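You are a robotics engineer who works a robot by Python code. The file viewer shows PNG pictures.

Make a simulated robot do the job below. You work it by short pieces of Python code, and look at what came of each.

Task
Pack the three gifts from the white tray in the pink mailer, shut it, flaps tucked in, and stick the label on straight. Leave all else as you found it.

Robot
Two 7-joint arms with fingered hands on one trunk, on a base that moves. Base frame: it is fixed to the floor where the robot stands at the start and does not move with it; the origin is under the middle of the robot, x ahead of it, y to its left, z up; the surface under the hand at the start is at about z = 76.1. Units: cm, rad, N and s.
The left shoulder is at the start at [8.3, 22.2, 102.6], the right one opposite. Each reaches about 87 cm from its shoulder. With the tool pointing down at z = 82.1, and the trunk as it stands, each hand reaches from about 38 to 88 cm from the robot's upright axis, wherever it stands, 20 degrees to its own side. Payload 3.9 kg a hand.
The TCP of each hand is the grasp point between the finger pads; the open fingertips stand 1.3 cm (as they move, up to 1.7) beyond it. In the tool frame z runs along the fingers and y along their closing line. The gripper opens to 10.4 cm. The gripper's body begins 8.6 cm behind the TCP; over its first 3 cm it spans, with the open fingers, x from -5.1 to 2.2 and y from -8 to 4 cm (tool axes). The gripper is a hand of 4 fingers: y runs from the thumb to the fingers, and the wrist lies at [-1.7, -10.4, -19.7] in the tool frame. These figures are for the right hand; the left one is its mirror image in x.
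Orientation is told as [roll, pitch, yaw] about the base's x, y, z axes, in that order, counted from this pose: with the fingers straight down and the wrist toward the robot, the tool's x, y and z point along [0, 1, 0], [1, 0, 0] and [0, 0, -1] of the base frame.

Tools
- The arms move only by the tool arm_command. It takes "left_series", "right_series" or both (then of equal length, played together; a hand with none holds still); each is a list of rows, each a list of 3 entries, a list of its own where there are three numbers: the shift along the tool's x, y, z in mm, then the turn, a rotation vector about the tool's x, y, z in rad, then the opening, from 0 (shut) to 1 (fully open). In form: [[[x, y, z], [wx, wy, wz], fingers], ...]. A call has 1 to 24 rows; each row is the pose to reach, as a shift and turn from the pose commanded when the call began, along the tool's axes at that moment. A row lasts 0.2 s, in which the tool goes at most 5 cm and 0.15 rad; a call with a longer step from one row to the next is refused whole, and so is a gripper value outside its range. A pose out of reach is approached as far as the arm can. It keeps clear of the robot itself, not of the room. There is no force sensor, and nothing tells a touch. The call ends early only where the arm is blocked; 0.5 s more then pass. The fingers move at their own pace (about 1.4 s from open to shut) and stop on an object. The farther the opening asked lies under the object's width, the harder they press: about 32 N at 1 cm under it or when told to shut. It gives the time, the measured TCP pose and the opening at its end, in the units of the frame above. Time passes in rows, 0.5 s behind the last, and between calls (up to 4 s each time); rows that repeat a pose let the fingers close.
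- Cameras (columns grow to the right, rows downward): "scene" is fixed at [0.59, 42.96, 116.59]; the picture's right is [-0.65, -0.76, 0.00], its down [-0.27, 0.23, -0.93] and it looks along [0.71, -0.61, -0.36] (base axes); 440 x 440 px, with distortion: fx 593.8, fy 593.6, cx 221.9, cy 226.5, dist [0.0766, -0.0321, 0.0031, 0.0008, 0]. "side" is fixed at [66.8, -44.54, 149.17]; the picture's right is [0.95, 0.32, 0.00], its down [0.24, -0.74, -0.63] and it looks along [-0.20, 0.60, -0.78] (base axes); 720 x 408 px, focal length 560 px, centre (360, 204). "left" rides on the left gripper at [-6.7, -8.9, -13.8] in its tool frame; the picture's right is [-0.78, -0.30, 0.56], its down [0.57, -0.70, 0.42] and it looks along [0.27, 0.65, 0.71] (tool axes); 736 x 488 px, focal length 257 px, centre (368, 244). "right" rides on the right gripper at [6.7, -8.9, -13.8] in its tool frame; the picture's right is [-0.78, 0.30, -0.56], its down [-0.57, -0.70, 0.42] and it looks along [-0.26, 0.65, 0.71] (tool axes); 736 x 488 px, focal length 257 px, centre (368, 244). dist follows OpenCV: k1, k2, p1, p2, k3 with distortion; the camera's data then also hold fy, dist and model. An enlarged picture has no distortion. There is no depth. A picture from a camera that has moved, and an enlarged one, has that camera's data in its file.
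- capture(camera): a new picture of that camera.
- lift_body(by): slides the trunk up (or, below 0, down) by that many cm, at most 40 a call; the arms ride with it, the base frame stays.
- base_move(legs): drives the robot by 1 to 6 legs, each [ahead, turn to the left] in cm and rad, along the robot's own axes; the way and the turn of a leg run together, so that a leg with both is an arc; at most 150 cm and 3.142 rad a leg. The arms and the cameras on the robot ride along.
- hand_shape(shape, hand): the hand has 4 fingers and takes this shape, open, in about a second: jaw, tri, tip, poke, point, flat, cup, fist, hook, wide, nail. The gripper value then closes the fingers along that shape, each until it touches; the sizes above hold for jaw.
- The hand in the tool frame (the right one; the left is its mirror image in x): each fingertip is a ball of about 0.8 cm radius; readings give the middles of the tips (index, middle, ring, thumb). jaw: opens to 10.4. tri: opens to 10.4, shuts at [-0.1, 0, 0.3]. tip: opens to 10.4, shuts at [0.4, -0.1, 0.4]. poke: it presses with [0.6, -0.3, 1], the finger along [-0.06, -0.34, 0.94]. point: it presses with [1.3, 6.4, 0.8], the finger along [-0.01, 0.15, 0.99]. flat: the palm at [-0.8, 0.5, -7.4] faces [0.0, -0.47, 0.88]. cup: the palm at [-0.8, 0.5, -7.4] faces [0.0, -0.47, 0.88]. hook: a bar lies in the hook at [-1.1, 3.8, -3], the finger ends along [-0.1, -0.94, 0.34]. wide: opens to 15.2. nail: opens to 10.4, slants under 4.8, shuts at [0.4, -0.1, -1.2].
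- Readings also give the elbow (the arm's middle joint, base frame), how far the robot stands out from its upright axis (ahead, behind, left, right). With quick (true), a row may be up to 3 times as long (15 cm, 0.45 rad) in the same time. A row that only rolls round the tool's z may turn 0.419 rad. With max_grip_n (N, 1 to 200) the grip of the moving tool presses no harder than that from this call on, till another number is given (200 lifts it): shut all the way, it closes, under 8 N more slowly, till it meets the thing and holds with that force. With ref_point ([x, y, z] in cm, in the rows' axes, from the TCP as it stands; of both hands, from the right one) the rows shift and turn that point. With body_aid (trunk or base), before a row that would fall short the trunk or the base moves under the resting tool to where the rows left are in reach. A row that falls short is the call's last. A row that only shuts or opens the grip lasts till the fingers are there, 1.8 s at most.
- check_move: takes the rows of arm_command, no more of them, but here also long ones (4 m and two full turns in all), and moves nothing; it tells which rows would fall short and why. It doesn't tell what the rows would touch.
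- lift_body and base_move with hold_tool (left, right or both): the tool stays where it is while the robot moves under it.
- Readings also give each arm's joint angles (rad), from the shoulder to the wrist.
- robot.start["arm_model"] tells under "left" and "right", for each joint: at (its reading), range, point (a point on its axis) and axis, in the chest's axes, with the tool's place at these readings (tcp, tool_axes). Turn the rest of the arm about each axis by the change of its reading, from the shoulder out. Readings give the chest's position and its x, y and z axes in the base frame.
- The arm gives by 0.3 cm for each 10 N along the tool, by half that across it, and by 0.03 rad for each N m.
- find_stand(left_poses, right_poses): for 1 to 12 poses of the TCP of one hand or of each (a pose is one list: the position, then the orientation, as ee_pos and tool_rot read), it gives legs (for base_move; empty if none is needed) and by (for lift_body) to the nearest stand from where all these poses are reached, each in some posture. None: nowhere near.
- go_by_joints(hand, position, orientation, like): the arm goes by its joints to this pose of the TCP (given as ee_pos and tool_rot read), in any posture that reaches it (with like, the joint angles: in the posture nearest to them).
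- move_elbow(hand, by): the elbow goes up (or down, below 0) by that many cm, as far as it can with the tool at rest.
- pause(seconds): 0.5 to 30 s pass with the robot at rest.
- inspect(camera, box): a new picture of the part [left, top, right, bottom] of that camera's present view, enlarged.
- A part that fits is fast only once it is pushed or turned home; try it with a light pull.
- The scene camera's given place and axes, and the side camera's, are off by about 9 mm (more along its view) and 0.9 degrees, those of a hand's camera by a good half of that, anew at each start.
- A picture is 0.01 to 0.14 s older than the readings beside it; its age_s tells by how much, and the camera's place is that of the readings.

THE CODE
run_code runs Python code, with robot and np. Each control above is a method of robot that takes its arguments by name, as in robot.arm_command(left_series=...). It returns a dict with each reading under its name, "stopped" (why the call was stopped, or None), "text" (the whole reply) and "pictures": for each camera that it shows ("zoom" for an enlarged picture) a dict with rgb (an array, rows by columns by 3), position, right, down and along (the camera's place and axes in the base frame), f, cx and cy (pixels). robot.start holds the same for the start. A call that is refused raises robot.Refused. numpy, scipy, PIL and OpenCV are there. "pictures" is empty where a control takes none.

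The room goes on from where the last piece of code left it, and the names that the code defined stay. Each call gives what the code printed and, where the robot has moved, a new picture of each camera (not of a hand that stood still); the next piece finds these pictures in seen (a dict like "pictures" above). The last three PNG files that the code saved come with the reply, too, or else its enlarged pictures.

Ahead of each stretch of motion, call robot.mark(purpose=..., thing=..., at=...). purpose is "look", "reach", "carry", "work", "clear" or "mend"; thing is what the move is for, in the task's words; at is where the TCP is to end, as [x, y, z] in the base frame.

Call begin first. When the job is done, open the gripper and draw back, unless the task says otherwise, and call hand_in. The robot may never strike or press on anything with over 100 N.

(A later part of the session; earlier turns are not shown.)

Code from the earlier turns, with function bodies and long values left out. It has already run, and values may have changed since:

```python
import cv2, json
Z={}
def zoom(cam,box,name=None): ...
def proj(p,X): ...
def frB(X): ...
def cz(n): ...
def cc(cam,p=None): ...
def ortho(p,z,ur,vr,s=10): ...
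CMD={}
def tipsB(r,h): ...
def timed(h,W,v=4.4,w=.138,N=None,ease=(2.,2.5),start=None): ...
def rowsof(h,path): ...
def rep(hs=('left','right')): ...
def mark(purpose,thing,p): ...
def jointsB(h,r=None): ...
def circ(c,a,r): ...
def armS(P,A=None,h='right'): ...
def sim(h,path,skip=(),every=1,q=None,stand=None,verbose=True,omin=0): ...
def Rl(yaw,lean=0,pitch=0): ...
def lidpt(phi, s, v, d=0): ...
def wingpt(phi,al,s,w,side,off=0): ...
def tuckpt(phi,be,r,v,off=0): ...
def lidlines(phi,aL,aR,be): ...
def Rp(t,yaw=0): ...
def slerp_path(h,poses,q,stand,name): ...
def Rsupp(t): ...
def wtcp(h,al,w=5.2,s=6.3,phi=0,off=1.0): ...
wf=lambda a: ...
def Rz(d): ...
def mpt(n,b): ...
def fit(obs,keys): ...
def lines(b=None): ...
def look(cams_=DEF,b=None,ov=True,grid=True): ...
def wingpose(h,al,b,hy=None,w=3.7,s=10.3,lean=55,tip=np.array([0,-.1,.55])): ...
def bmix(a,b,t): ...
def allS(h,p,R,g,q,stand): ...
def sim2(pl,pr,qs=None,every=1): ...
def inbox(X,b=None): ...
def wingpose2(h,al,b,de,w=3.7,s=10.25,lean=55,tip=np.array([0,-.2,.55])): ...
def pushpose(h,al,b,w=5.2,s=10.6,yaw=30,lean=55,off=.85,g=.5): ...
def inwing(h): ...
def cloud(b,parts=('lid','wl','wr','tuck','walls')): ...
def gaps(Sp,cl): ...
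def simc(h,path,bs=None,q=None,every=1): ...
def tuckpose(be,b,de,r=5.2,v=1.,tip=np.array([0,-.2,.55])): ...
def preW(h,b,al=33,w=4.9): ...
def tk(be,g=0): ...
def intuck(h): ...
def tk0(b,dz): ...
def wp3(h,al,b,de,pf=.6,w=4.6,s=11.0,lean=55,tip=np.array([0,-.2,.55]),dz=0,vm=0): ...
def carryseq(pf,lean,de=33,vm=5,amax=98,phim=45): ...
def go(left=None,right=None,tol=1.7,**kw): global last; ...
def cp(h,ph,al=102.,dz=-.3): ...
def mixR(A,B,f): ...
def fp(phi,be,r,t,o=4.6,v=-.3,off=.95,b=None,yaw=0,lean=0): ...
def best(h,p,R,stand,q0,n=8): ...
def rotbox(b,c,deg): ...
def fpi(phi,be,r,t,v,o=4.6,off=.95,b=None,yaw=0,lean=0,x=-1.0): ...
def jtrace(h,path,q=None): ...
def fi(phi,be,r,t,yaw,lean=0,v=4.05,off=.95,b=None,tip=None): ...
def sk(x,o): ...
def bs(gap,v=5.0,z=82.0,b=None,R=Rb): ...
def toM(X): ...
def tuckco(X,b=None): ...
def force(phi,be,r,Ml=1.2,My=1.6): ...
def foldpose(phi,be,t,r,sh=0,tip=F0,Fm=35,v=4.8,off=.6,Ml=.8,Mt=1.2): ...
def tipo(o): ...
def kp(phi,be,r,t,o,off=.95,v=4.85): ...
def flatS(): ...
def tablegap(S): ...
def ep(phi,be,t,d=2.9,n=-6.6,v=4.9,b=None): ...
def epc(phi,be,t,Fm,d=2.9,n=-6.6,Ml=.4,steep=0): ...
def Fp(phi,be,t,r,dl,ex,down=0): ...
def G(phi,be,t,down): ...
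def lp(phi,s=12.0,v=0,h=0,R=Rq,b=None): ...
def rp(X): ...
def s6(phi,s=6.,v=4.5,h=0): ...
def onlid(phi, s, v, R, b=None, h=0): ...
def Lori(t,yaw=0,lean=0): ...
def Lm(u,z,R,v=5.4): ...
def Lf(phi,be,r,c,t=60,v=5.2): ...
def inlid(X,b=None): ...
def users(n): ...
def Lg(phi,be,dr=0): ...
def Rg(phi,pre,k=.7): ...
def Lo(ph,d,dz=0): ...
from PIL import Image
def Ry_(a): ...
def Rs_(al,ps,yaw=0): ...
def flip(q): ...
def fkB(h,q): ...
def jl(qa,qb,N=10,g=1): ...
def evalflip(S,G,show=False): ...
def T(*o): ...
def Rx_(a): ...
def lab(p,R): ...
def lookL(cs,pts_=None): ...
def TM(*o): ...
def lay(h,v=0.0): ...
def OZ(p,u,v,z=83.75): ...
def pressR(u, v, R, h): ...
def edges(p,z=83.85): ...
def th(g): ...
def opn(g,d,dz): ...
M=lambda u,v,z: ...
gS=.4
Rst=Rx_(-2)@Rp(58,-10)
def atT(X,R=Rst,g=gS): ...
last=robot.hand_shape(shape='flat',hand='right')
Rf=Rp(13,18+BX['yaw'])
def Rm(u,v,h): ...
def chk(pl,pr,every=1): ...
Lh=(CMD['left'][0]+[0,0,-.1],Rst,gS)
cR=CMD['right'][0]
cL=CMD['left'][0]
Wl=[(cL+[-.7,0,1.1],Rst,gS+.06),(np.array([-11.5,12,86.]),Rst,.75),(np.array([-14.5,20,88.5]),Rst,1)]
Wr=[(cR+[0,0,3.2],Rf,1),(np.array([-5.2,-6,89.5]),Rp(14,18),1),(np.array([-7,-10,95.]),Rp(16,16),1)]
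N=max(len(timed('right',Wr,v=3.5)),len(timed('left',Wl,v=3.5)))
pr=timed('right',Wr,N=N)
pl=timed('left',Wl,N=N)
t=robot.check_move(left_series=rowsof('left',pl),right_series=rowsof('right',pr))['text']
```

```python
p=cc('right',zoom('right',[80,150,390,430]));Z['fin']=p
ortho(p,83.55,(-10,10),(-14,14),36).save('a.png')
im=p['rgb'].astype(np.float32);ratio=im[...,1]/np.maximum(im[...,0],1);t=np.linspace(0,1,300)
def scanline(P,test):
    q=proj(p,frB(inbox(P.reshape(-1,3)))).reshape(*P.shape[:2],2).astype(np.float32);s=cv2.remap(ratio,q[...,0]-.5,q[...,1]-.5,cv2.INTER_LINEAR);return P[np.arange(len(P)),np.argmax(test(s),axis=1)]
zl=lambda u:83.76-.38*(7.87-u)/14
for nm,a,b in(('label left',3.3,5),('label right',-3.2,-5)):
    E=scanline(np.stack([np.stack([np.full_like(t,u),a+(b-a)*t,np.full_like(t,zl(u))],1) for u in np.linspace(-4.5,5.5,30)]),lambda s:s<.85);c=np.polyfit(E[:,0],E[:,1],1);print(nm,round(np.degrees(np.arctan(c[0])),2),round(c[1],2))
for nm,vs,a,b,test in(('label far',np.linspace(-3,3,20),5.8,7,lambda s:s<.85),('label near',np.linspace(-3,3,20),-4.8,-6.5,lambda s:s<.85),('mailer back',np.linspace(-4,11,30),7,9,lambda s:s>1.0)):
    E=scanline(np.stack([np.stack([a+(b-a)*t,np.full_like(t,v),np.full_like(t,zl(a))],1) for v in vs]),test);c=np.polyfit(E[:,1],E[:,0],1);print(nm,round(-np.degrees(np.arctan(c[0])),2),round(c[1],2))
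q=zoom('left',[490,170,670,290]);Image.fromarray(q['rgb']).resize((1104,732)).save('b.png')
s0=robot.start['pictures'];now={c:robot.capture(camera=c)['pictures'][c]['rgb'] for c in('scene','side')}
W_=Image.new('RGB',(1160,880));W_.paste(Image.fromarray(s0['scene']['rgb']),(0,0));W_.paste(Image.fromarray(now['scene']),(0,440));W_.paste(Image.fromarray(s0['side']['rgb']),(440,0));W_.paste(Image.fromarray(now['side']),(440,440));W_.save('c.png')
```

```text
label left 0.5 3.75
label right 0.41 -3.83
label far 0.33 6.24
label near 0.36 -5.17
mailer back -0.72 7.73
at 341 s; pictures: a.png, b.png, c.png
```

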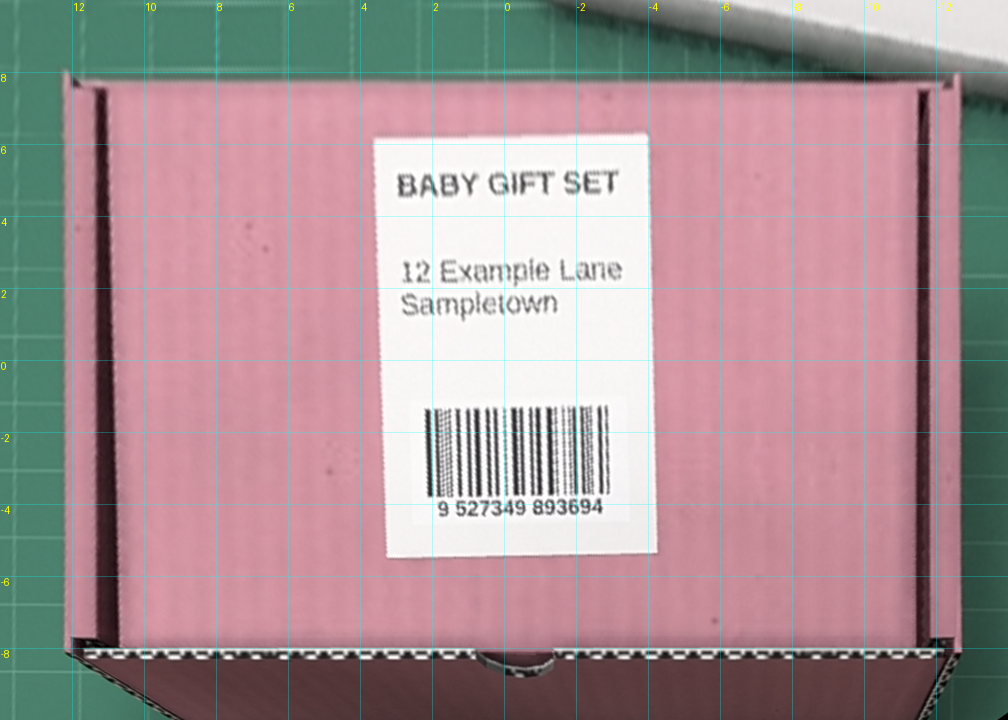

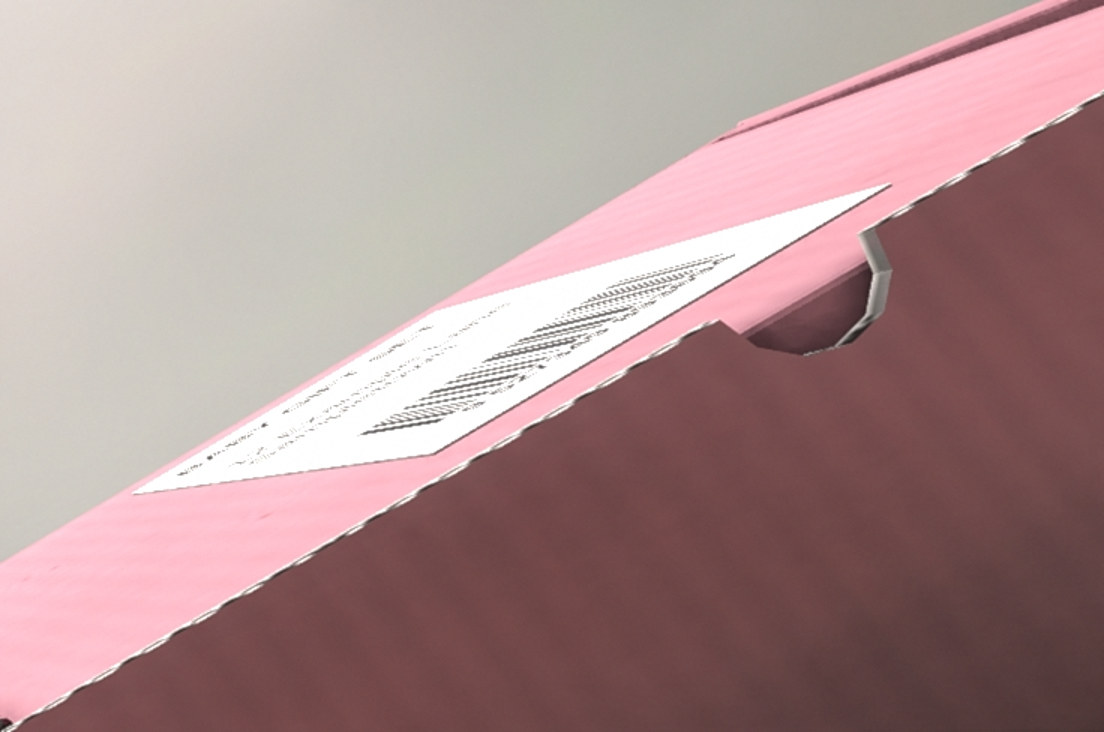

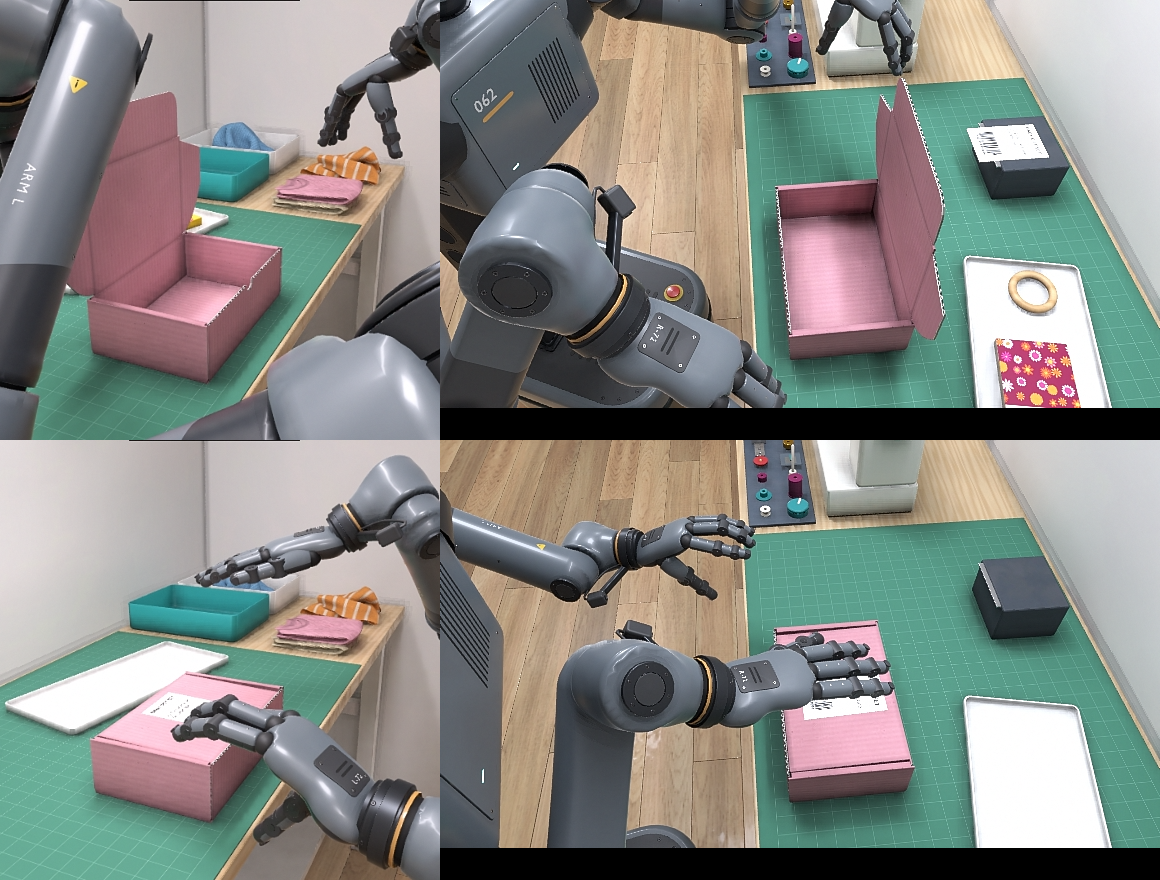

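```python
mark('clear','mailer and label',CMD['right'][0])
last=robot.hand_shape(shape='jaw',hand='right');rep()
```

```text
t 341.9 left tcp [-14.43  20.05  88.44] err [ 0.07  0.05 -0.06] [ 0.01 -0.27 -0.04] open 10.06 q [-0.873, 0.934, -0.133, 2.293, 0.665, 0.501, -0.049] elbow [-67.24  24.72 106.07]
  tipsT [[-1.12, 5.79, 0.31], [1.13, 6.01, 0.35], [3.48, 5.88, 0.1], [-0.05, -5.96, 0.13]] 
  tipsB [[-11.37, 18.53, 93.26], [-10.83, 20.72, 93.35], [-10.7, 23.08, 93.29], [-17.42, 20.35, 83.29]]
t 341.9 right tcp [-6.82 -9.86 94.86] err [ 0.18  0.14 -0.14] [-0.39 -0.04  0.28] open 10.01 q [0.091, 0.257, -0.962, 2.424, -0.51, -1.656, 0.764] elbow [-31.5  -39.96  88.48]
  tipsT [[1.12, 5.92, 0.28], [-1.13, 6.44, 0.34], [-3.55, 6.46, -0.06], [0.95, -5.3, 0.28]] 
  tipsB [[-1.6, -7.16, 96.21], [-0.47, -9.17, 96.31], [0.12, -11.52, 96.71], [-11.9, -10.37, 93.13]]
  stand [-48.12 -15.76   0.2  116.87]
at 342 s; pictures: scene, right, side
```

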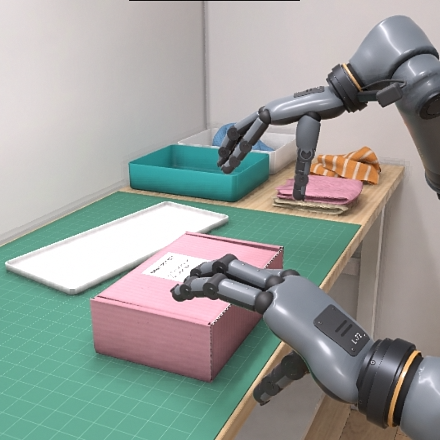

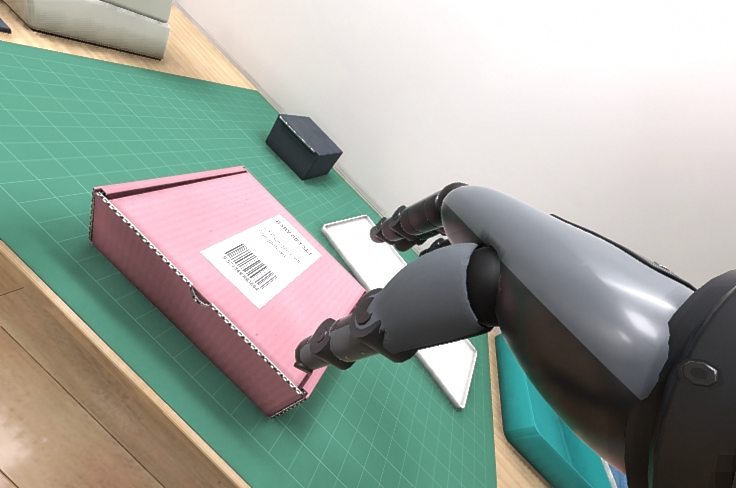

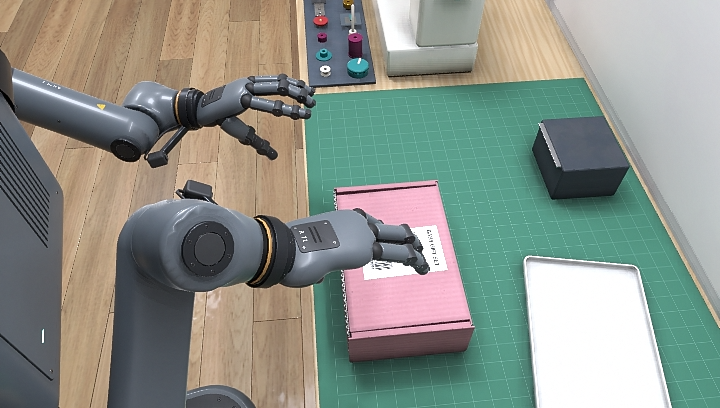

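Request:
hand_in()

```text
Handed in.
```

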